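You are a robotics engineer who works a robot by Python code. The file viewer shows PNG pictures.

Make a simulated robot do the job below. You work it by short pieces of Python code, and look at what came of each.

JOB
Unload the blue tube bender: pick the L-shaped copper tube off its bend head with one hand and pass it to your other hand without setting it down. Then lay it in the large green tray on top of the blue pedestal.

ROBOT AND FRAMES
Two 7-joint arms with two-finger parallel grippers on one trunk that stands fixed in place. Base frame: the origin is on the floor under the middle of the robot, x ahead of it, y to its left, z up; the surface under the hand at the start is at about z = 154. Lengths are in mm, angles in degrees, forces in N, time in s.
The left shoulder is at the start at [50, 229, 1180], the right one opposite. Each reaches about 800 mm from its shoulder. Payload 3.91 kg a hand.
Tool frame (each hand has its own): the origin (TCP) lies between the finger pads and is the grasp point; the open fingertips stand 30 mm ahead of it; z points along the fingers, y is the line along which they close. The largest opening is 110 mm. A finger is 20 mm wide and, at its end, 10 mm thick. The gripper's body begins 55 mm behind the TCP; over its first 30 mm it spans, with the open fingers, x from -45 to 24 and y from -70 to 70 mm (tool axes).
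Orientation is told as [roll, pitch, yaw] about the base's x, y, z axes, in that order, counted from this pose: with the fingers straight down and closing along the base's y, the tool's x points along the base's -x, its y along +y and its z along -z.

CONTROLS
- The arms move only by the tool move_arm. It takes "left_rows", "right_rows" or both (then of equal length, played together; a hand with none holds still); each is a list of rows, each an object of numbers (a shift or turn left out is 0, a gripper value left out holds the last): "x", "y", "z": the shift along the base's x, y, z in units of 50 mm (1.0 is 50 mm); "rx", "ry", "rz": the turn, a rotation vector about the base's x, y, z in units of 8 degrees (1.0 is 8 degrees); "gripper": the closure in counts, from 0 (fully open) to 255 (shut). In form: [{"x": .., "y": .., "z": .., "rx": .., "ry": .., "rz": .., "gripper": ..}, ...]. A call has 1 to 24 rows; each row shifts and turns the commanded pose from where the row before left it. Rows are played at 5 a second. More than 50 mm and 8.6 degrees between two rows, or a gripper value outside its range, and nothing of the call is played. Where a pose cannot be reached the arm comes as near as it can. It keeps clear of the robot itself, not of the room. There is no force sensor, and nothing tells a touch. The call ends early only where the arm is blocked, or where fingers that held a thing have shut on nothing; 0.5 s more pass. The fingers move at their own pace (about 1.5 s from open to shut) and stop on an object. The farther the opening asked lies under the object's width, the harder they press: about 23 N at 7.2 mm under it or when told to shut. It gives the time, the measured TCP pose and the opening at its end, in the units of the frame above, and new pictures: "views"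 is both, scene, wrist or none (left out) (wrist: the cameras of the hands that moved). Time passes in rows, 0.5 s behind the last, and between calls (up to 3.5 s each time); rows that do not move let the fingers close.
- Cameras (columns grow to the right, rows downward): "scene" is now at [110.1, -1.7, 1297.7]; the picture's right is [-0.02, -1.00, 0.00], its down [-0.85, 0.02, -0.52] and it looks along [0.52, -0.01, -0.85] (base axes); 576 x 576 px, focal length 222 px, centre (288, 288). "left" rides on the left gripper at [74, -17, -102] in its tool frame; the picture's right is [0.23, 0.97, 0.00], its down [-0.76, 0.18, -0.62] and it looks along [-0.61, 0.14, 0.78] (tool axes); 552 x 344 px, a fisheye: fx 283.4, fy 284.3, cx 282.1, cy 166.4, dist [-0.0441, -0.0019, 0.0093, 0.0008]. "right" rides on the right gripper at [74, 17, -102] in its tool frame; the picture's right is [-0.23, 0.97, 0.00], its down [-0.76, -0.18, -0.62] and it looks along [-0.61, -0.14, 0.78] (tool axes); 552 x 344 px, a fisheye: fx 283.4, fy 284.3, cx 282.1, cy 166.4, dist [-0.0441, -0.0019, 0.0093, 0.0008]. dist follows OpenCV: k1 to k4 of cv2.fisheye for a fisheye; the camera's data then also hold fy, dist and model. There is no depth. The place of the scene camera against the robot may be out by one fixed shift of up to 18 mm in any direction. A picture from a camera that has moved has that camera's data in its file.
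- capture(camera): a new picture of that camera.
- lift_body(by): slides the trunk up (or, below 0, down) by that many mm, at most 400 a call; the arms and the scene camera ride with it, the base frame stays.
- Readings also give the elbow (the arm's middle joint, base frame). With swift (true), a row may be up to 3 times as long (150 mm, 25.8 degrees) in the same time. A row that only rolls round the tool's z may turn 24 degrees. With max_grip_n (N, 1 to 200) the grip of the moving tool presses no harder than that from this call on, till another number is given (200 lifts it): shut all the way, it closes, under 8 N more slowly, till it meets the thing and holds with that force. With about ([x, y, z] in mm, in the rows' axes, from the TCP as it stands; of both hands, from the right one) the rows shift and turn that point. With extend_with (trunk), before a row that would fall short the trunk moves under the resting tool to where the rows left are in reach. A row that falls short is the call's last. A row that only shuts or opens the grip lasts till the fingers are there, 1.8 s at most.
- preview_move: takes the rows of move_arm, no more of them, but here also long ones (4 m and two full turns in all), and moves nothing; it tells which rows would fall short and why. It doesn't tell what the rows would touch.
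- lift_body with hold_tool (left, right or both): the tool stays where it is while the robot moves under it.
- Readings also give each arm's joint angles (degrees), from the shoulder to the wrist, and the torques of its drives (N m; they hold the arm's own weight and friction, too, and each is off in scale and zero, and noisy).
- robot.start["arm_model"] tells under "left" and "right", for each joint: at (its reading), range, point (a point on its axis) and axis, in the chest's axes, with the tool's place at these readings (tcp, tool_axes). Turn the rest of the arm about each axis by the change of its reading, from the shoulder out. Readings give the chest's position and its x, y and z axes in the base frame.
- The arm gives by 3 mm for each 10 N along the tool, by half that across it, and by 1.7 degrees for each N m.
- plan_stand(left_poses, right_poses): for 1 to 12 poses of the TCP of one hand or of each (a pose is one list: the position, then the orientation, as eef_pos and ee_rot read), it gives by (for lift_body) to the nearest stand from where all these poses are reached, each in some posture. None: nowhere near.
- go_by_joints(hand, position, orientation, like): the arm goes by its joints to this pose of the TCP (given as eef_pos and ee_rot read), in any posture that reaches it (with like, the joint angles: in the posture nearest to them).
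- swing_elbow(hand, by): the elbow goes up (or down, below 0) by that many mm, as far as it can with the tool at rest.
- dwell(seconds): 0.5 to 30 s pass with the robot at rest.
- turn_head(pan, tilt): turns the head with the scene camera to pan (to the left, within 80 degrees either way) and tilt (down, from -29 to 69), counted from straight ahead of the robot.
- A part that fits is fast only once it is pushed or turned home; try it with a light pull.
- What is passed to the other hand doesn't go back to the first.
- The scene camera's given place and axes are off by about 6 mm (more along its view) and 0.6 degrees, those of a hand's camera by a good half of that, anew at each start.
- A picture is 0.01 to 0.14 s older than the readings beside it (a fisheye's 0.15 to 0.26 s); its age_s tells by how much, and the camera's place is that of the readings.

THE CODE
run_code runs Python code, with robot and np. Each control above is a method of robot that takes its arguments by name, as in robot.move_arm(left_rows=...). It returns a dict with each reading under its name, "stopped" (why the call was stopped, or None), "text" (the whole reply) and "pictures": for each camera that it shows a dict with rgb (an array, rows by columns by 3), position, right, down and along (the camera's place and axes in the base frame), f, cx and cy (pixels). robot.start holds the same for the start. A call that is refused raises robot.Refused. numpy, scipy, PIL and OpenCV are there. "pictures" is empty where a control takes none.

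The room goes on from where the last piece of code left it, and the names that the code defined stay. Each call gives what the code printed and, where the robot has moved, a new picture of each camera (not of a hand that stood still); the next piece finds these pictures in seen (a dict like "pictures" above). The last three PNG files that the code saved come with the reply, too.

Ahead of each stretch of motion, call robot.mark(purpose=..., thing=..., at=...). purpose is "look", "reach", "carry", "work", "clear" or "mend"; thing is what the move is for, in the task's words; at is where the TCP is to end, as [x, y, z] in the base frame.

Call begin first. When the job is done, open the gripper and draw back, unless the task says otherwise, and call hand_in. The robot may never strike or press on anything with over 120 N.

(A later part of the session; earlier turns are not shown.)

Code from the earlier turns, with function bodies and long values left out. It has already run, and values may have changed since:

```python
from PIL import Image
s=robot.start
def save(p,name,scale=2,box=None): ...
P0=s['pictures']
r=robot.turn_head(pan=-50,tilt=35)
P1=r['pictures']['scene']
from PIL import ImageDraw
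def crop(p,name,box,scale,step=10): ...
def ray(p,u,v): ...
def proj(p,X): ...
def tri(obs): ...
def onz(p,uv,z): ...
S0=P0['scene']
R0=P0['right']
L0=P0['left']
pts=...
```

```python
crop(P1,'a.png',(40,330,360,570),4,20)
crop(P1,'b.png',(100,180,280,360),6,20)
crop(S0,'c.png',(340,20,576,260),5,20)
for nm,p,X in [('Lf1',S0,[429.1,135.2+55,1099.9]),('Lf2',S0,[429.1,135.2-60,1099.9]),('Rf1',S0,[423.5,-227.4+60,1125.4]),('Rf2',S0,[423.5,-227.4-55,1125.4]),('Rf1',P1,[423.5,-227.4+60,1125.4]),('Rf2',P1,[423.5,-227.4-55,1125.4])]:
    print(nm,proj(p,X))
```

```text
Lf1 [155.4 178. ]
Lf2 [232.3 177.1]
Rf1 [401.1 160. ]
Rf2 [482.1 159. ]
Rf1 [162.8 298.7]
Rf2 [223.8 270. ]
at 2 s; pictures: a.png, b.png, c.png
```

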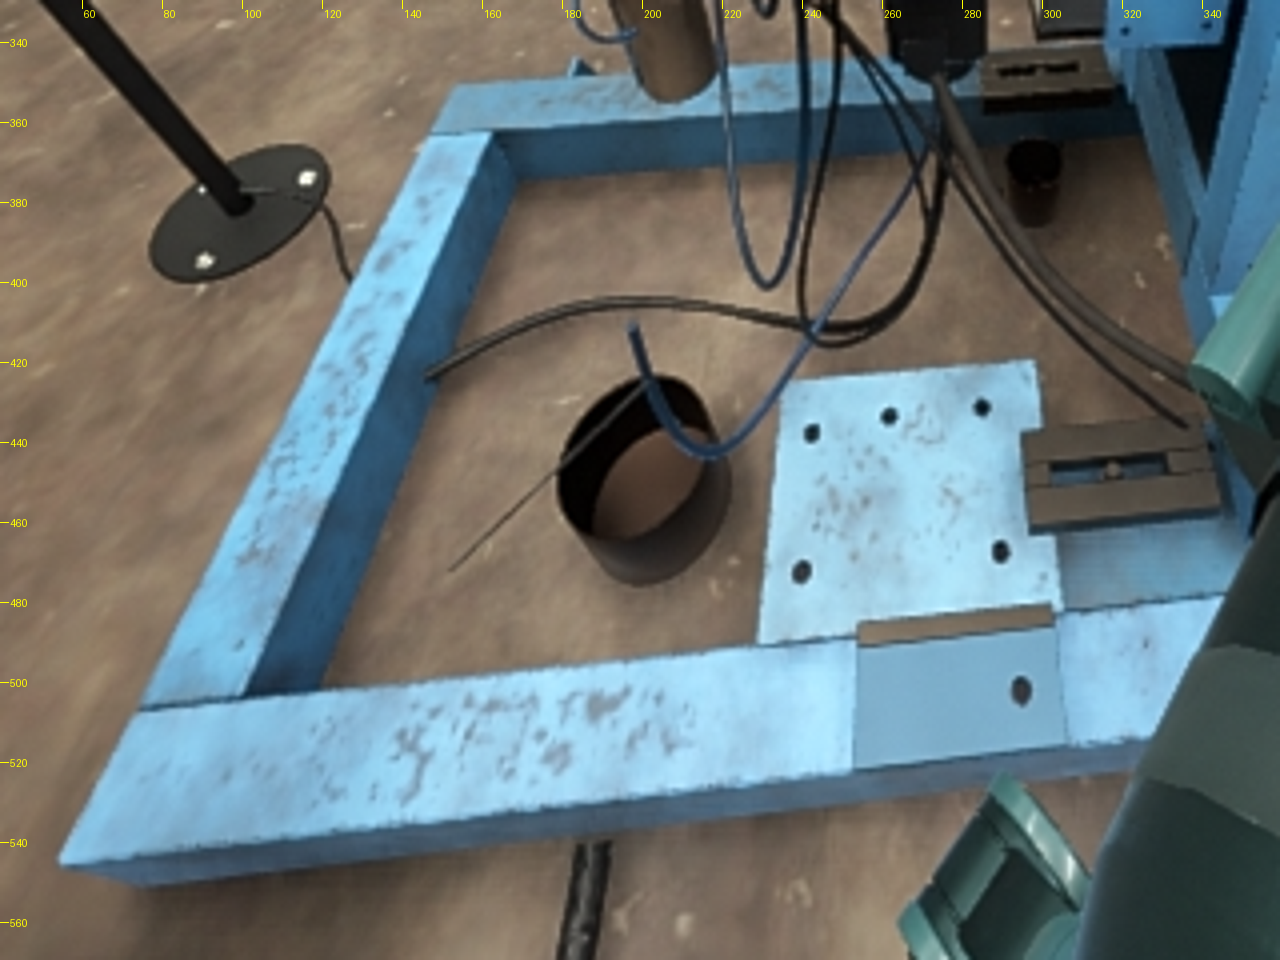

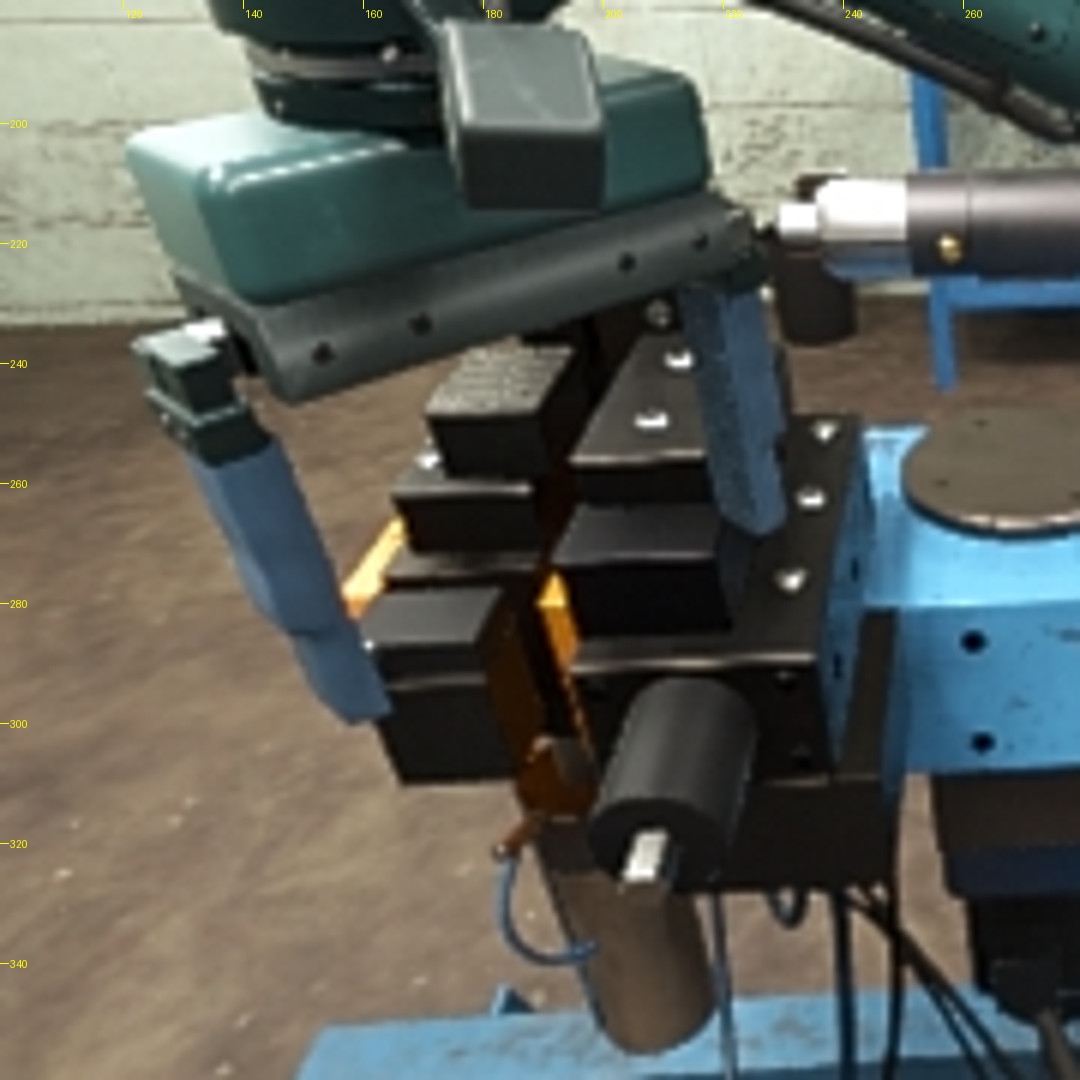

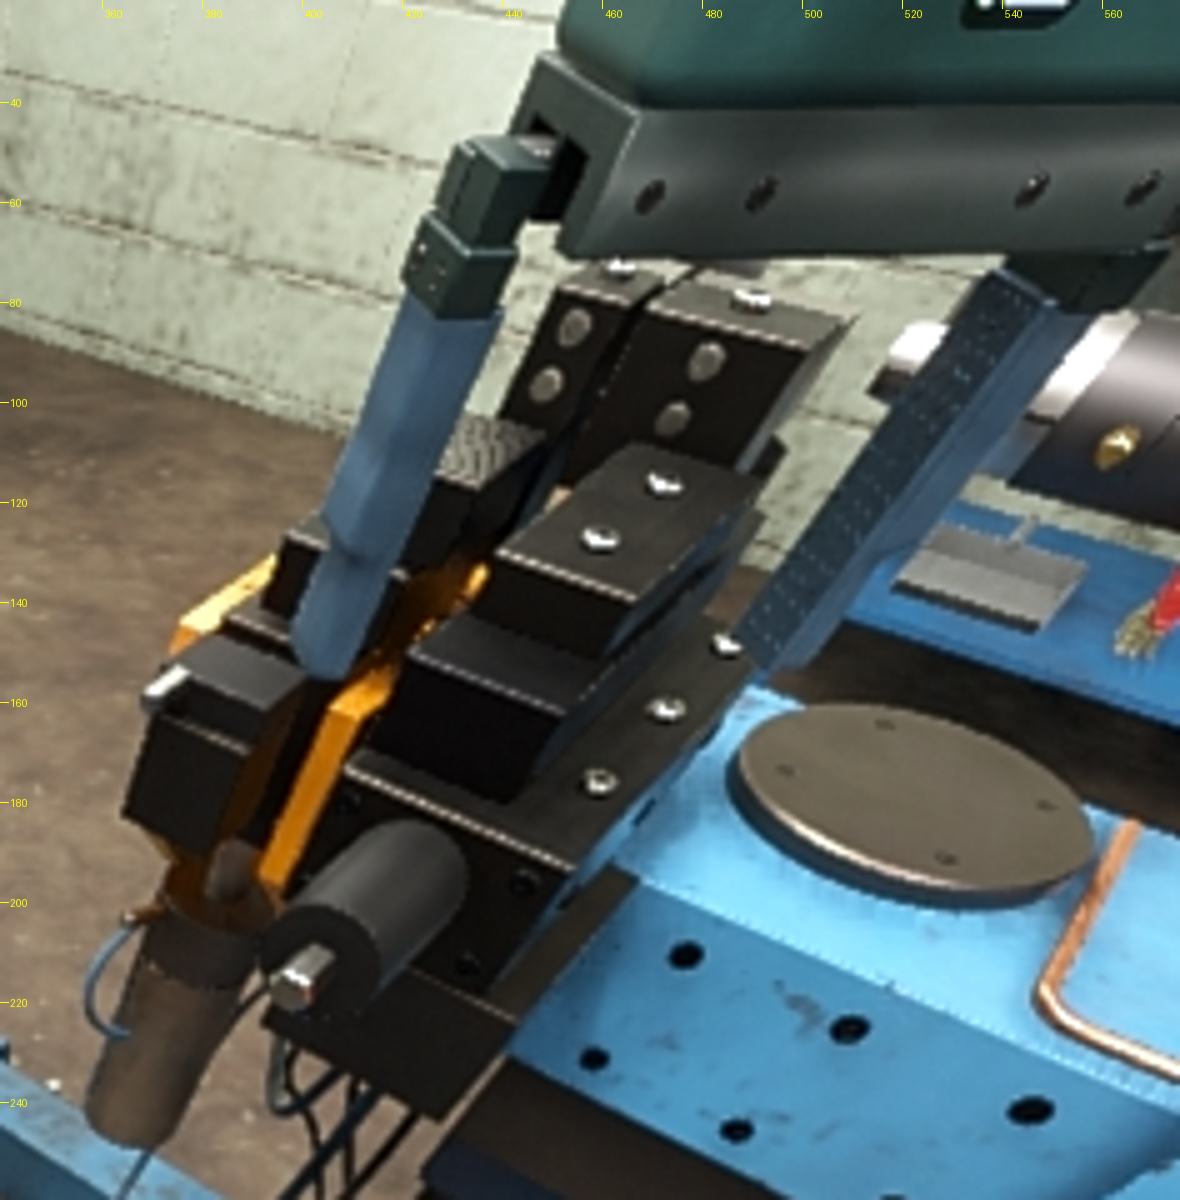

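```python
from scipy.optimize import least_squares
from scipy.spatial.transform import Rotation as Rot
V={'S0':(S0,'s'),'P1':(P1,'s'),'R0':(R0,'r'),'L0':(L0,'l')}
O={
'hole1':dict(P1=(307.4,284.1),S0=(545.7,241.6),R0=(81.3,132.9)),
'hole2':dict(P1=(284.7,285.3),S0=(509.5,225.4),R0=(114.1,150.2)),
'hole3':dict(P1=(306.5,300.8),S0=(518.2,261.1),R0=(99.7,113.1)),
'hole4':dict(P1=(285,301.9),S0=(486.8,245.6),R0=(130.1,128.5)),
'hole5':dict(P1=(328.1,275.5),R0=(44.8,124.2)),
'hole6':dict(P1=(261.7,286.4),S0=(476.7,210.5),R0=(149.7,167.4)),
'dischole1':dict(P1=(279,262.1),S0=(528.8,191.1),R0=(106.6,198.4)),
'dischole2':dict(P1=(283.8,251.8),S0=(548.6,180.5),R0=(95.3,216)),
'longend':dict(P1=(292.8,249.8),S0=(565.5,184),R0=(82.6,213.3)),
'shortend':dict(P1=(315.8,273.6),R0=(60,142.3)),
'boxcorner':dict(P1=(322.8,268.2),R0=(43.8,139.5)),
'boxcornerfar':dict(P1=(309.6,236.5),R0=(52.3,220)),
'straight_far':dict(P1=(324,229.8),R0=(32.3,221)),
'straight_near':dict(P1=(354.3,273.8),R0=(9.5,97)),
'fc':dict(P1=(153.3,351),R0=(321.8,186.8),L0=(170.1,176.6),S0=(317.8,218.3)),
'fjo':dict(P1=(147,363.5),R0=(332,175),L0=(181.8,169.5),S0=(309,225)),
'fji':dict(P1=(162.5,362.5),R0=(318.5,167),L0=(170.4,156.4),S0=(318.8,231.5)),
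'nc':dict(P1=(54.3,545),R0=(430.5,65.5),L0=(310.9,96.4)),
'njo':dict(P1=(74.5,506.8),R0=(417,80.3),L0=(290.9,106.4)),
'nji':dict(P1=(100.5,503.5),R0=(403.3,68.8),L0=(278.4,89.5)),
'ph1':dict(P1=(242.5,437.8),R0=(275.3,31.5),L0=(165.8,12.4)),
'ph2':dict(P1=(262,433.5),R0=(253.8,22.5)),
'ph3':dict(P1=(285,431.3),R0=(229,10)),
'ph4':dict(P1=(240,472.5),R0=(293.3,4.8)),
'b1':dict(P1=(116.3,374),R0=(359,181.5),L0=(212.4,186.4),S0=(286.5,219.3)),
'b2':dict(P1=(90.8,394.5),R0=(382.8,172.3),L0=(237.8,186.1),S0=(268.3,223)),
'pb1':dict(R0=(400.5,6.5),L0=(306.4,28.1)),
'pb2':dict(R0=(432.8,45.5),L0=(328.1,78.6)),
'trayA':dict(R0=(523.8,122.5),L0=(295.8,176.6),S0=(206.5,199.8)),
'trayB':dict(L0=(530.4,61.8),S0=(21.5,306)),
'bolt_a':dict(P1=(231.3,276.1),S0=(459.5,175.9),R0=(188.3,196.8)),
'bolt_b':dict(P1=(234.6,262.5),S0=(472.9,161.3),R0=(173.8,226.3)),
}
Kn=[('S0',[429.1,195.2,1099.9],(144.5,173)),('S0',[429.1,75.2,1099.9],(228,172.5)),('S0',[423.5,-167.4,1125.4],(404.5,152)),('S0',[423.5,-287.4,1125.4],(494.5,150.5)),('P1',[423.5,-167.4,1125.4],(160.3,298.2)),('P1',[423.5,-287.4,1125.4],(225.3,267))]
def corr(p,kind,c):
    i={'s':0,'r':6,'l':12}[kind]
    A=np.stack([p['right'],p['down'],p['along']],1)
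    q=dict(p); A2=A@Rot.from_rotvec(np.radians(c[i+3:i+6])).as_matrix()
    q['position']=p['position']+A@c[i:i+3]+(c[18:21] if kind=='s' else 0)
    q['right'],q['down'],q['along']=A2.T
    return q
def BA():
    names=list(O)
    X0=np.array([tri([(V[v][0],uv) for v,uv in O[n].items()])[0] for n in names])
    sig=np.array([4,4,7,.5,.5,.5]+[2.5,2.5,3.5,.3,.3,.3]*2+[9,9,9])
    def res(x):
        c=x[:21];X=x[21:].reshape(-1,3)
        C={k:corr(p,kd,c) for k,(p,kd) in V.items()}
        r=[c/sig]
        for n,Xi in zip(names,X):
            for v,uv in O[n].items(): r.append((proj(C[v],Xi)-uv)/0.6)
            if n in('fc','fjo','fji','nc','njo','nji'): pass
        for v,Xi,uv in Kn: r.append((proj(C[v],Xi)-uv)/1.5)
        return np.concatenate(r)
    sol=least_squares(res,np.concatenate([np.zeros(21),X0.ravel()]),loss='soft_l1',x_scale='jac')
    c=sol.x[:21];X=dict(zip(names,sol.x[21:].reshape(-1,3)))
    cov=np.linalg.inv(sol.jac.T@sol.jac); sd=np.sqrt(np.diag(cov))
    C={k:corr(p,kd,c) for k,(p,kd) in V.items()}
    print('cost',sol.cost); print(np.round(c,2).tolist())
    for j,n in enumerate(names): print(n,X[n],'sd',sd[21+3*j:24+3*j],'res',np.concatenate([proj(C[v],X[n])-uv for v,uv in O[n].items()]))
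    for v,Xi,uv in Kn: print(v,proj(C[v],Xi)-uv)
    return c,X,C
cal,X,C=BA()
```

```text
cost 9.511846694005651
[-1.29, 0.77, 5.66, -0.42, -0.33, 0.18, 0.35, -1.06, 0.79, -0.24, -0.24, -0.06, -1.21, 0.05, 8.44, 0.02, 0.15, -0.01, 4.42, -5.36, -4.5]
hole1 [ 474.6 -628.7  884.9] sd [4.6 8.  5.9] res [-0.1  0.   0.   0.  -0.   0. ]
hole2 [ 531.9 -572.7  884.2] sd [5.3 7.3 6. ] res [ 0.   0.  -0.1 -0.  -0.1 -0. ]
hole3 [ 474.3 -628.2  810. ] sd [4.6 8.  7. ] res [-0.1 -0.  -0.1  0.  -0.1 -0. ]
hole4 [ 531.4 -571.8  809.5] sd [5.3 7.3 7.1] res [-0.   0.1  0.  -0.  -0.1  0. ]
hole5 [ 414.2 -660.7  929.6] sd [3.9 9.3 6.3] res [ 0. -0.  0. -0.]
hole6 [ 585.5 -512.9  887.2] sd [6.1 6.6 6.1] res [0.  0.2 0.3 0.1 0.3 0.1]
dischole1 [ 606.9 -626.4  927.1] sd [7.4 9.6 6.4] res [-0.2  0.2  0.1  0.1 -0.   0.1]
dischole2 [ 649.8 -704.   926.8] sd [ 9.  12.1  7. ] res [-0.   0.1 -0.  -0.  -0.1  0.1]
longend [ 642.7 -751.9  920.1] sd [ 9.2 13.4  7.4] res [-0.2  0.1  0.1  0.1 -0.   0.1]
shortend [ 462.9 -661.1  918.9] sd [ 4.8 10.2  7.2] res [ 0.1 -0.3  0.2 -0.1]
boxcorner [ 432.9 -653.5  954.7] sd [4.1 9.4 6. ] res [ 0.1 -0.2  0.1 -0.1]
boxcornerfar [ 618.  -835.8  957.6] sd [ 9.4 17.3  8.3] res [-0.1  0.3 -0.1  0.1]
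straight_far [ 606.5 -930.3  964.2] sd [ 9.1 19.2  7.9] res [ 0.  -0.1  0.1 -0.1]
straight_near [ 329.9 -670.7  965.1] sd [3.  8.7 5.3] res [ 0.1 -0.1  0.1 -0. ]
fc [1378.4 -239.3  170.8] sd [26.3  6.2 24.6] res [-0.1  0.3 -0.3 -0.1 -0.1  0.  -0.2 -0.4]
fjo [1318.9 -174.5  163.3] sd [24.4  5.2 24.1] res [ 0.2  0.2  0.2  0.2  0.1 -0.2  0.2 -0.3]
fji [1246.3 -236.1  167.7] sd [22.1  5.6 23.1] res [-0.1  0.6 -0.1  0.2 -0.2  0.1  0.  -0. ]
nc [796.4 344.6 174.7] sd [12.2  8.5 21.4] res [-0.1 -0.1 -0.1 -0.   0.2 -0.1]
njo [863.1 276.6 170.5] sd [13.4  7.5 21.5] res [ 0.1  0.1  0.1  0.1 -0.1  0. ]
nji [799.6 210.2 170.6] sd [11.8  6.1 20.9] res [-0.1 -0.2 -0.1 -0.1  0.2 -0.1]
ph1 [ 551.8 -284.4  180. ] sd [ 7.   4.4 19.6] res [ 0.1 -0.3  0.  -0.4  0.2  0.2]
ph2 [ 498.9 -355.6  169.8] sd [ 6.8  5.6 22.6] res [-0.  0. -0. -0.]
ph3 [ 423.  -433.2  166.8] sd [ 5.5  6.9 22.4] res [ 0. -0.  0.  0.]
ph4 [ 465.3 -195.   165.7] sd [ 6.2  3.2 21.4] res [ 0.1 -0.   0.1  0. ]
b1 [1501.5  -19.4   55.5] sd [31.8  5.5 29.5] res [-0.1  0.3 -0.   0.1  0.1 -0.1  0.6 -0.1]
b2 [1456.2  125.2   63.5] sd [30.5  7.  29.2] res [-0.1  0.3 -0.1  0.   0.1  0.   0.4 -0.2]
pb1 [543.9 265.8  61.7] sd [ 7.6  7.5 25.1] res [ 0.   0.1  0.  -0. ]
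pb2 [740.2 417.5  63.8] sd [12.3 11.5 27.8] res [-0.  -0.1 -0.   0.1]
trayA [620.2 200.  909.8] sd [5.4 3.1 4.6] res [-0.  -0.1 -0.1  0.2 -0.1  0.1]
trayB [317.6 501.2 910.5] sd [3.4 7.5 5.9] res [-0.2 -0.1 -0.2 -0.1]
bolt_a [ 581.6 -397.9  988.5] sd [5.5 4.4 4.2] res [ 0.  -0.3 -0.1  0.  -0.  -0.1]
bolt_b [ 640.2 -456.1  987. ] sd [7.2 6.  4.9] res [-0.1 -0.1  0.   0.1  0.   0. ]
S0 [0.7 0.3]
S0 [ 0.4 -0.7]
S0 [-0.2  0.5]
S0 [-1.2  0.4]
P1 [-0.1 -0.6]
P1 [ 0.5 -0.3]
at 2 s; pictures: none, as the robot has not moved
```

```python
ZP={'ph1':(154,10),'ph2':(154,10),'ph3':(154,10),'ph4':(154,10),'b1':(20,20),'b2':(20,20),'pb1':(20,20),'pb2':(20,20)}
def BA(verbose=True):
    names=list(O)
    X0=np.array([tri([(V[v][0],uv) for v,uv in O[n].items()])[0] for n in names])
    sig=np.array([4,4,7,.5,.5,.5]+[2.5,2.5,3.5,.3,.3,.3]*2+[9,9,9])
    def res(x):
        c=x[:21];X=x[21:].reshape(-1,3)
        C={k:corr(p,kd,c) for k,(p,kd) in V.items()}
        r=[c/sig]
        for n,Xi in zip(names,X):
            for v,uv in O[n].items(): r.append((proj(C[v],Xi)-uv)/0.6)
            if n in ZP: r.append([(Xi[2]-ZP[n][0])/ZP[n][1]])
        for v,Xi,uv in Kn: r.append((proj(C[v],Xi)-uv)/1.5)
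        return np.concatenate(r)
    sol=least_squares(res,np.concatenate([np.zeros(21),X0.ravel()]),x_scale='jac')
    c=sol.x[:21];X=dict(zip(names,sol.x[21:].reshape(-1,3)))
    cov=np.linalg.inv(sol.jac.T@sol.jac); sd=np.sqrt(np.diag(cov))
    C={k:corr(p,kd,c) for k,(p,kd) in V.items()}
    print('cost',sol.cost); print(np.round(c,2).tolist())
    if verbose:
        for j,n in enumerate(names): print(n,X[n],'sd',sd[21+3*j:24+3*j],'res',np.concatenate([proj(C[v],X[n])-uv for v,uv in O[n].items()]))
    return c,X,C
cal,X,C=BA()
zt=(X['longend'][2]+X['shortend'][2])/2
for nm,v,uv,z in [('tube',"R0",(83.8,166),zt),('tube',"R0",(83,190),zt),('bend','R0',(81.5,156),zt),('short','R0',(75,150.5),zt),('short','R0',(65,145),zt),
  ('edge','R0',(54,129.5),zt-5),('edge','R0',(139,174.5),zt-5),('faredge','R0',(61,204),zt-5),('faredge','R0',(92,220.5),zt-5),
  ('disc','P1',(291.3,257),zt+7),('disc','P1',(250,258),zt+7),('disc','P1',(270,266.5),zt+7),('disc','P1',(270,247.5),zt+7),
  ('trayC','L0',(527.2,180),X['trayA'][2]),('trayD','S0',(152,158),X['trayA'][2])]:
    print(nm,onz(C[v],uv,z))
```

```text
cost 13.386597568837217
[-1.26, 0.4, 5.91, -0.42, -0.39, 0.13, 0.16, -0.76, 1.9, -0.34, -0.28, -0.09, -1.36, -0.33, 7.9, -0.15, 0.36, -0.01, 2.95, -5.43, -3.93]
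hole1 [ 476.9 -632.7  882.2] sd [3.8 6.6 5. ] res [-0.1  0.   0.   0.  -0.   0. ]
hole2 [ 534.6 -576.4  881.4] sd [4.4 6.1 5.2] res [ 0.   0.  -0.1 -0.  -0.1 -0. ]
hole3 [ 476.7 -632.5  806.5] sd [3.8 6.6 5.9] res [-0.1 -0.  -0.1  0.  -0.1 -0. ]
hole4 [ 534.4 -575.8  805.9] sd [4.3 6.  6. ] res [-0.   0.1  0.  -0.  -0.1  0. ]
hole5 [ 415.9 -664.9  927.2] sd [3.2 8.1 5.6] res [ 0. -0.  0. -0.]
hole6 [ 588.7 -516.3  884.2] sd [5.  5.5 5.2] res [0.  0.1 0.3 0.1 0.3 0.1]
dischole1 [ 610.4 -630.8  924.5] sd [6.3 8.2 5.5] res [-0.2  0.2  0.1  0.1  0.   0.1]
dischole2 [ 653.9 -709.1  924.1] sd [ 7.9 10.7  6.3] res [-0.   0.1  0.  -0.   0.   0. ]
longend [ 646.8 -757.4  917.3] sd [ 7.9 11.6  6.5] res [-0.2  0.1  0.2  0.1  0.1  0. ]
shortend [ 465.1 -665.4  916.4] sd [3.9 8.7 6.2] res [ 0.1 -0.3  0.2 -0.1]
boxcorner [ 434.7 -657.6  952.6] sd [3.4 8.2 5.3] res [ 0.1 -0.1  0.1 -0. ]
boxcornerfar [ 620.7 -840.1  956.4] sd [ 8.4 15.8  7.6] res [-0.   0.2 -0.1  0.1]
straight_far [ 609.  -934.6  963.3] sd [ 8.2 17.8  7.4] res [ 0.  -0.2  0.1 -0.1]
straight_near [ 331.  -674.9  962.9] sd [2.5 7.3 4.5] res [ 0.  -0.1  0.  -0. ]
fc [1403.6 -241.7  148. ] sd [17.   5.  16.2] res [-0.   0.2 -0.2 -0.1 -0.1 -0.  -0.3 -0.3]
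fjo [1342.5 -175.5  140.6] sd [15.5  4.4 15.7] res [ 0.3  0.1  0.2  0.3  0.1 -0.3  0.1 -0.2]
fji [1267.5 -238.5  146.3] sd [13.9  4.5 15.1] res [ 0.   0.5 -0.   0.2 -0.2  0.1 -0.  -0. ]
nc [807.9 353.7 152.6] sd [ 7.6  5.5 13.2] res [-0.  -0.1 -0.1 -0.   0.1 -0.1]
njo [876.1 284.5 148.2] sd [ 8.3  5.  13.4] res [ 0.1  0.1  0.1  0.1 -0.2  0. ]
nji [810.7 216.3 149.5] sd [ 7.2  4.2 12.7] res [-0.1 -0.2 -0.1 -0.1  0.2 -0.1]
ph1 [ 558.6 -288.2  158.2] sd [3.4 2.8 7.7] res [ 0.2 -0.2 -0.1 -0.3  0.3  0.3]
ph2 [ 503.5 -359.5  153.8] sd [3.6 3.1 8.8] res [-0. -0. -0. -0.]
ph3 [ 426.2 -437.6  153.2] sd [3.3 3.5 8.8] res [ 0.  -0.1  0.1 -0. ]
ph4 [ 468.8 -196.4  152.3] sd [3.5 2.5 8.5] res [ 0.1 -0.1  0.1 -0.1]
b1 [1536.3  -16.5   23.6] sd [15.6  4.7 14.4] res [-0.1  0.2 -0.   0.2  0.2 -0.1  0.4 -0.1]
b2 [1493.   132.4   28.4] sd [15.2  5.  14.3] res [-0.   0.2 -0.2  0.1  0.2 -0.1  0.2 -0.2]
pb1 [551.1 274.8  30.9] sd [ 4.5  4.6 13.2] res [-0.2 -0.   0.1  0.1]
pb2 [753.9 432.4  28.7] sd [ 6.5  6.4 14.1] res [-0.2 -0.1  0.1  0.1]
trayA [623.8 202.6 906.4] sd [3.6 2.2 3.2] res [ 0.1 -0.1 -0.1  0.2 -0.   0.2]
trayB [316.8 503.5 910.1] sd [2.7 5.6 4.5] res [-0.5 -0.1 -0.3 -0.2]
bolt_a [ 584.1 -399.8  986.9] sd [4.6 3.8 3.7] res [ 0.  -0.3 -0.2  0.  -0.1 -0.1]
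bolt_b [ 643.5 -458.6  985.2] sd [6.3 5.3 4.3] res [-0.1 -0.1  0.   0.1 -0.  -0. ]
tube [ 529.3 -640.3  916.9]
tube [ 583.1 -693.2  916.9]
bend [ 507.7 -628.7  916.9]
short [ 492.4 -637.   916.9]
short [ 474.2 -655.7  916.9]
edge [ 437.6 -667.6  911.9]
edge [ 580.2 -524.9  911.9]
faredge [ 612.1 -824.6  911.9]
faredge [ 678.2 -753.6  911.9]
disc [ 602.  -694.5  923.9]
disc [ 720.8 -585.4  923.9]
disc [ 614.4 -587.4  923.9]
disc [ 726.9 -703.8  923.9]
trayC [522.8 717.3 906.4]
trayD [831.5 407.8 906.4]
at 2 s; pictures: none, as the robot has not moved
```

```python
RT=np.diag([-1.,1,-1])
def Rm(rpy): return Rot.from_euler('xyz',rpy,degrees=True)
def toolaxes(rpy): return Rm(rpy).as_matrix()@RT
def row(p0,r0,p1,r1,g=None):
    d=(np.array(p1,float)-np.array(p0,float))/50
    w=np.degrees((r1*r0.inv()).as_rotvec())/8
    o=dict(x=d[0],y=d[1],z=d[2],rx=w[0],ry=w[1],rz=w[2])
    o={k:float(v) for k,v in o.items()}
    if g is not None:o['gripper']=float(g)
    return o
def longrows(poses):
    return [row(a[0],Rm(a[1]),b[0],Rm(b[1])) for a,b in zip(poses[:-1],poses[1:])]
st=r
def cur(h): return (np.array(st[h+'_eef_pos'],float),np.array(st[h+'_ee_rot'],float))
print('brass',tri([(C['P1'],(257.5,220)),(C['S0'],(562.5,108.5))]))
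print('diebolt',tri([(C['P1'],(207.8,249.3)),(C['S0'],(459.6,127.3))]))
print('cyl end',tri([(C['P1'],(206,326)),(C['S0'],(398,217)),(C['R0'],(275,103))]))
for th in (18,22,25,28,32):
    o=[0,-th,-44.6]
    tip=np.array([547,-658,917.]); tcp=tip-26*toolaxes(o)[:,2]
    pre=tcp-90*toolaxes(o)[:,2]
    pv=robot.preview_move(right_rows=longrows([cur('right'),(pre,o),(tcp,o),(tcp+[-10,10,60],o),([470,-400,1130],[0,-th,-10]),([430,-30,1050],[0,-th,50])]))
    print(th,tcp,pv['text'])
```

```text
brass (array([ 687.8, -612.1, 1072.7]), [array([0.1, 0.1]), array([ 0.1, -0.3])])
diebolt (array([ 650.2, -382.8, 1056.3]), [array([0.2, 0.2]), array([ 0. , -0.3])])
cyl end (array([ 492.6, -250.5,  955.1]), [array([0.7, 0.8]), array([ 0.6, -0.7]), array([1.1, 0.7])])
18 [ 541.3 -652.4  941.7] every row is in reach
22 [ 540.1 -651.2  941.1] every row is in reach
25 [ 539.2 -650.3  940.6] every row is in reach
28 [ 538.3 -649.4  940. ] every row is in reach
32 [ 537.2 -648.3  939. ] every row is in reach
at 2 s; pictures: scene
```

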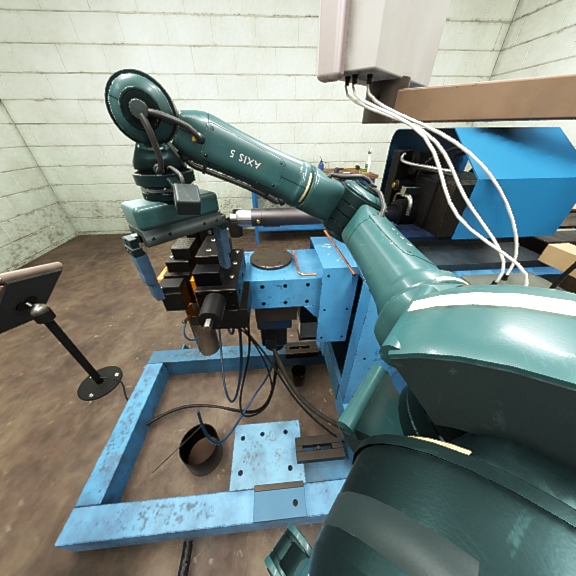

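```python
es=np.array([np.cos(np.radians(-44.6)),np.sin(np.radians(-44.6)),0]); el=np.array([-es[1],es[0],0]); org=np.array([508,-620,0.])
def sl(P): P=np.array(P)-org; return np.array([P@es,P@el,P[2]])
obs=[('R0',(25,225)),('R0',(92.5,265)),('R0',(0,240)),('R0',(85,291)),('P1',(270,208.3)),('P1',(270,225.3))]
def rs(x):
    out=[]
    for v,uv in obs:
        o,d=ray(C[v],*uv); n=np.cross(d,el); n/=np.linalg.norm(n)
        out.append(abs((org+x[0]*es+[0,0,x[1]]-o)@n)-x[2])
    return out
so=least_squares(rs,[150,1085,35]); print('cyl s,z,r',so.x,so.fun)
for n in ['boxcorner','straight_near','straight_far','bolt_a','longend','shortend']: print(n,sl(X[n]))
AM=s['arm_model']; chest=np.array(s['chest position'])
def fk(h,q):
    m=AM[h]; T=np.eye(4); pts=[]
    for i in range(7):
        a=np.array(m['axis'][i]);p=np.array(m['point'][i])
        pts.append(T[:3,:3]@p+T[:3,3]+chest)
        Ri=Rot.from_rotvec(a/np.linalg.norm(a)*np.radians(q[i]-m['at'][i])).as_matrix()
        Ti=np.eye(4);Ti[:3,:3]=Ri;Ti[:3,3]=p-Ri@p; T=T@Ti
    return T[:3,:3]@np.array(m['tcp'])+T[:3,3]+chest, T[:3,:3]@np.array(m['tool_axes']).T, pts
def ik(h,p,rpy,q0):
    Rg=toolaxes(rpy); lo,hi=np.array(AM[h]['range']).T
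    q0=np.clip(q0,lo+.01,hi-.01)
    def f(q):
        P,R_,_=fk(h,q)
        return np.concatenate([P-p,np.degrees(Rot.from_matrix(R_@Rg.T).as_rotvec())*3,(q-q0)*0.03])
    so=least_squares(f,q0,bounds=(lo,hi)); return so.x,np.abs(so.fun[:6]).max()
def track(h,poses,q,n=6):
    for a,b in zip(poses[:-1],poses[1:]):
        for t in np.linspace(0,1,n+1)[1:]:
            q,e=ik(h,np.array(a[0])*(1-t)+np.array(b[0])*t,np.array(a[1])*(1-t)+np.array(b[1])*t,q)
        print(h,np.array(b[0]),b[1],'q',q,'err %.1f'%e,'elbow',fk(h,q)[2][3])
    return q
th=23;o=[0,-th,-44.6]
tcp=tip-26*toolaxes(o)[:,2];pre=tcp-90*toolaxes(o)[:,2]
q=track('right',[cur('right'),(pre,o),(tcp,o),(tcp-130*es+[0,0,70],o),([400,-350,1100],[0,-th,-10]),([420,-60,1050],[0,-th,50]),([420,-60,1050],[0,-th,70]),([420,-60,1050],[0,-th,90])],np.array(s['right_joint angles']))
q=track('left',[cur('left'),([460,15,1060],[0,-12,-90]),([460,15,1060],[0,-12,-110]),([460,15,1060],[0,-12,-130]),([530,480,900],[0,-12,-80]),([530,480,900],[0,-12,-45])],np.array(s['left_joint angles']))
```

```text
cyl s,z,r [ 140.5 1076.4   28.4] [ 0.9 -0.9 -0.2 -0.7  1.   0. ]
boxcorner [-25.8 -78.2 952.6]
straight_near [ -87.5 -163.4  962.9]
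straight_far [ 292.9 -153.1  963.3]
bolt_a [-100.4  210.2  986.9]
longend [195.3  -0.4 917.3]
shortend [  1.3 -62.5 916.4]
right [ 514.7 -626.2 1023.8] [0, -23, -44.6] q [  82.3   71.1  -75.    64.4 -109.6   77.5 -141.9] err 0.0 elbow [ 168.2 -516.5 1170.3]
right [ 539.8 -650.9  940.9] [0, -23, -44.6] q [  74.6   62.4  -76.4   46.7 -106.8   65.1 -148.7] err 0.0 elbow [ 206.  -495.3 1143.1]
right [ 447.2 -559.6 1010.9] [0, -23, -44.6] q [  76.9   85.1  -75.1   94.7 -109.8   78.6 -124.4] err 0.0 elbow [  95.3 -536.7 1175.8]
right [ 400 -350 1100] [0, -23, -10] q [  86.8   81.   -66.5  126.2  -97.2   93.3 -126.5] err 0.0 elbow [ 116.9 -532.7 1185.4]
right [ 420  -60 1050] [0, -23, 50] q [  83.7   37.4  -74.3  119.  -100.4   82.9 -149.6] err 0.0 elbow [ 306.7 -402.5 1158.1]
right [ 420  -60 1050] [0, -23, 70] q [  89.5   39.5  -80.9  115.8  -90.1   75.4 -172. ] err 4.0 elbow [ 301.8 -411.2 1182. ]
right [ 420  -60 1050] [0, -23, 90] q [ 106.9   37.8 -100.9  121.3  -90.    61.4 -172. ] err 43.8 elbow [ 296.9 -403.9 1252.1]
left [ 460   15 1060] [0, -12, -90] q [ 99.   22.7 -90.1  92.7 102.6 -81.7 -20. ] err 0.0 elbow [ 339.9  329.6 1227.2]
left [ 460   15 1060] [0, -12, -110] q [ 97.5  21.2 -88.4  88.9 104.9 -85.5 -41.9] err 0.0 elbow [ 343.5  322.  1220.2]
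left [ 460   15 1060] [0, -12, -130] q [ 96.4  19.  -87.2  85.  106.4 -90.  -63.1] err 0.0 elbow [ 347.4  310.7 1215.5]
left [530 480 900] [0, -12, -80] q [ 79.6  57.2 -91.9  53.2 104.1 -77.1 -86.7] err 0.0 elbow [ 231.5  478.1 1147. ]
left [530 480 900] [0, -12, -45] q [ 80.3  62.3 -93.6  63.4 100.4 -68.6 -46.5] err 0.0 elbow [ 209.2  493.6 1152.6]
at 2 s; pictures: none, as the robot has not moved
```

```python
from scipy.spatial.transform import Slerp
def ease(n,a=0.25,e0=True,e1=True):
    t=(np.arange(n)+0.5)/n; v=np.ones(n)
    if e0: v=np.minimum(v,t/a)
    if e1: v=np.minimum(v,(1-t)/a)
    return np.concatenate([[0],np.cumsum(v)/v.sum()])
def cnt(w): return float(np.clip((110-w)/110*255,0,255))
def bez(ctrl,t):
    P=[np.array(c,float) for c in ctrl]
    while len(P)>1: P=[a*(1-t)+b*t for a,b in zip(P[:-1],P[1:])]
    return P[0]
def path(ctrl,o0,o1,n,w0=None,w1=None,rot=(0,1),**k):
    T=np.linspace(0,1,400); B=np.array([bez(ctrl,t) for t in T]); L=np.concatenate([[0],np.cumsum(np.linalg.norm(np.diff(B,axis=0),axis=1))])
    u=ease(n,**k); poses=[]
    for ui in u:
        p=np.array([np.interp(ui*L[-1],L,B[:,j]) for j in range(3)])
        f=np.clip((ui-rot[0])/(rot[1]-rot[0]),0,1)
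        poses.append((p,np.array(o0,float)*(1-f)+np.array(o1,float)*f))
    rows=[row(a[0],Rm(a[1]),b[0],Rm(b[1]),None if w1 is None else cnt(w0+(w1-w0)*min(1,(i+1)/(0.7*n)))) for i,(a,b) in enumerate(zip(poses[:-1],poses[1:]))]
    return rows,poses
def chk(rows):
    print(len(rows),'rows; max mm %.1f max deg %.1f'%(max(50*np.linalg.norm([r_.get(k,0) for k in 'xyz']) for r_ in rows),max(8*np.linalg.norm([r_.get(k,0) for k in ('rx','ry','rz')]) for r_ in rows)))
oR=[0,-23,-44.6]
p0,o0=cur('right')
zt_=toolaxes(oR)[:,2]
pre=tcp-75*zt_
rows,poses=path([p0,pre-130*zt_,pre],o0,oR,14,110,40,rot=(0,0.9))
chk(rows)
for p,o_ in poses: print(sl(p),o_)
pv=robot.preview_move(right_rows=rows);print(pv['text'])
if 'every row is in reach' in pv['text']:
    robot.mark(purpose="reach",thing="L-shaped copper tube",at=[float(v) for v in tcp])
    st=robot.move_arm(right_rows=rows,views='both'); print(st['text'])
    R1=robot.capture(camera='right')['pictures']['right']; P2=robot.capture(camera='scene')['pictures']['scene']
    st1=st
    crop(R1,'a.png',(0,0,552,344),2.5,20)
```

```text
14 rows; max mm 43.3 max deg 5.3
[-335.8  220.2 1155.4] [ 0.   0.  -0.1]
[-330.8  216.6 1155. ] [ 0.  -0.3 -0.8]
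[-315.9  205.6 1153.6] [ 0.  -1.4 -2.8]
[-290.9  187.5 1150.9] [ 0.  -3.1 -6.1]
[-255.9  162.4 1146.2] [  0.   -5.5 -10.8]
[-220.9  137.6 1140.5] [  0.   -7.9 -15.5]
[-185.8  113.2 1133.3] [  0.  -10.4 -20.1]
[-150.7   89.5 1124.3] [  0.  -12.8 -24.8]
[-115.7   66.5 1113. ] [  0.  -15.2 -29.5]
[ -81.1   44.8 1098.6] [  0.  -17.6 -34.2]
[ -47.4   25.2 1079.8] [  0.  -20.  -38.9]
[ -15.9    9.4 1054.7] [  0.  -22.4 -43.5]
[   3.2    2.3 1031.6] [  0.  -23.  -44.6]
[  12.4    0.5 1015.6] [  0.  -23.  -44.6]
[  15.     0.3 1010. ] [  0.  -23.  -44.6]
every row is in reach
time_s: 4.9
left_eef_pos: [429.1, 135.2, 1129.9]
left_ee_rot: [0.0, 0.0, 0.1]
left_gripper_width: 109.9
left_joint angles: [115.2, 36.4, -96.4, 101.9, 111.5, -94.3, 65.3]
left_joint torques: [7.76, -1.71, 4.06, -1.91, -0.05, 0.06, -0.04]
left_elbow: [285.1, 396.8, 1290.1]
right_eef_pos: [518.2, -631.0, 1008.6]
right_ee_rot: [-0.1, -23.0, -44.8]
right_gripper_width: 40.5
right_joint angles: [89.0, 70.5, -87.7, 62.1, -105.1, 72.7, -141.7]
right_joint torques: [10.38, -0.15, 6.5, -0.17, -0.15, -0.37, -0.13]
right_elbow: [175.1, -513.4, 1177.6]
right joints allow a turn about the tool's z of: [310.0, -30.0]
trunk travel left (down, up): [-400.0, 103.0]
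chest position: [-0.2, -0.5, 1180.8]
chest axes: [[1.0, 0.0, 0.0], [0.0, 1.0, 0.0], [0.0, 0.0, 1.0]]
head pan, tilt: [-50.0, 34.9]
at 5 s; pictures: scene, right, a.png
```

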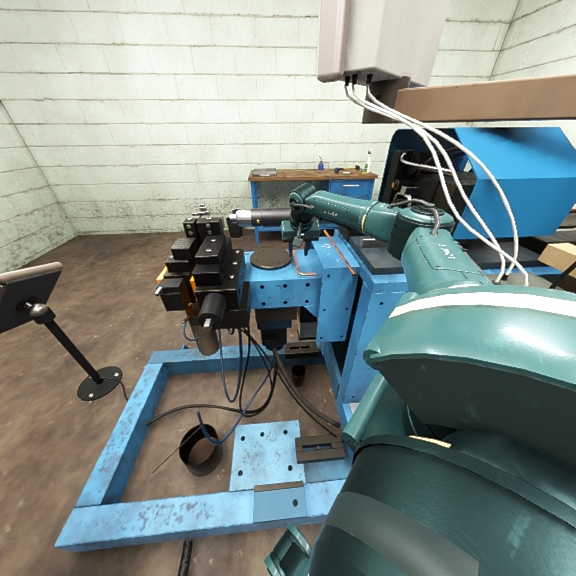

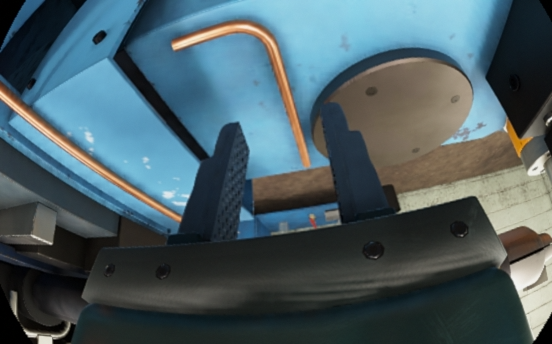

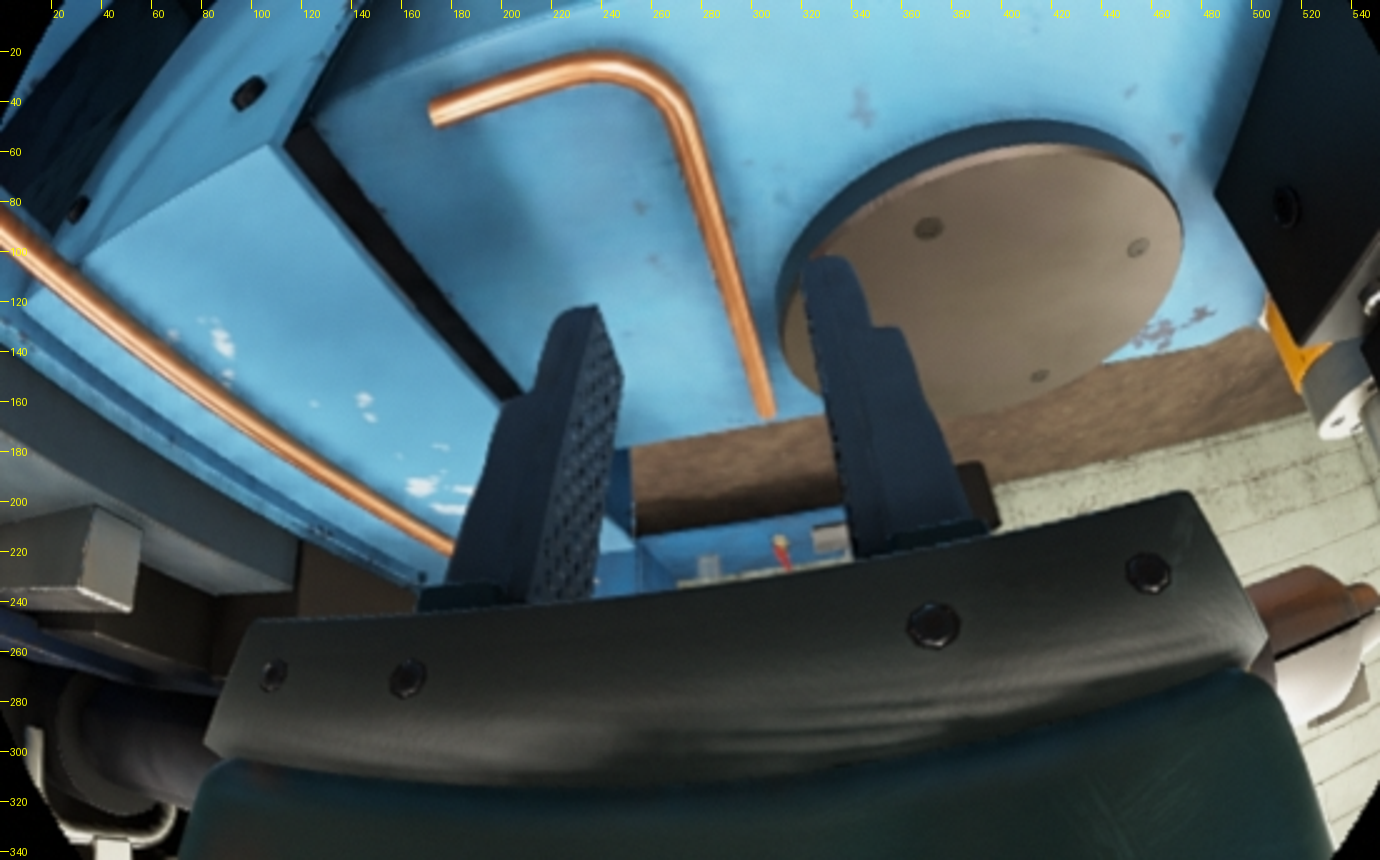

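```python
crop(R1,'a.png',(160,10,330,180),7,10)
crop(R1,'b.png',(200,85,400,250),6,10)
crop(R0,'c.png',(130,120,230,220),8,10)
def tool2base(stt,h,P): return np.array(stt[h+'_eef_pos'])+toolaxes(stt[h+'_ee_rot'])@np.array(P,float)
R1c=corr(R1,'r',cal)
for P in ([10,-20.25,30],[-10,-20.25,30],[10,20.25,30],[-10,20.25,30]):
    print(P,proj(R1,tool2base(st,'right',P)),proj(R1c,tool2base(st,'right',P)))
for P in ([10,-55,30],[-10,-55,30],[10,55,30],[-10,55,30]):
    print(P,proj(R0,tool2base(s,'right',P)),proj(C['R0'],tool2base(s,'right',P)),'L',proj(L0,tool2base(s,'left',P)),proj(C['L0'],tool2base(s,'left',P)))
for n in ['longend','shortend','dischole1','dischole2','boxcorner','hole5']: print(n,proj(R1c,X[n]))
```

```text
[10, -20.25, 30] [239.2 115.1] [239.8 114.2]
[-10, -20.25, 30] [249.8 145.2] [250.6 144.6]
[10, 20.25, 30] [314.4  99.5] [316.   98.4]
[-10, 20.25, 30] [320.4 131.6] [322.  130.9]
[10, -55, 30] [180.7 130. ] [180.6 129.3] L [184.9  88.3] [180.6  83.9]
[-10, -55, 30] [193.9 157.6] [194.1 157. ] L [183.  120.8] [178.7 118.3]
[10, 55, 30] [378.1  89. ] [380.5  88. ] L [381.8 129.1] [387.2 127.3]
[-10, 55, 30] [380.  121.6] [382.4 121. ] L [368.6 156.6] [373.1 156. ]
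longend [309.1 163.9]
shortend [176.5  46.4]
dischole1 [369.4  91.6]
dischole2 [343.  150.3]
boxcorner [121.5  61. ]
hole5 [106.3  37.5]
at 5 s; pictures: a.png, b.png, c.png
```

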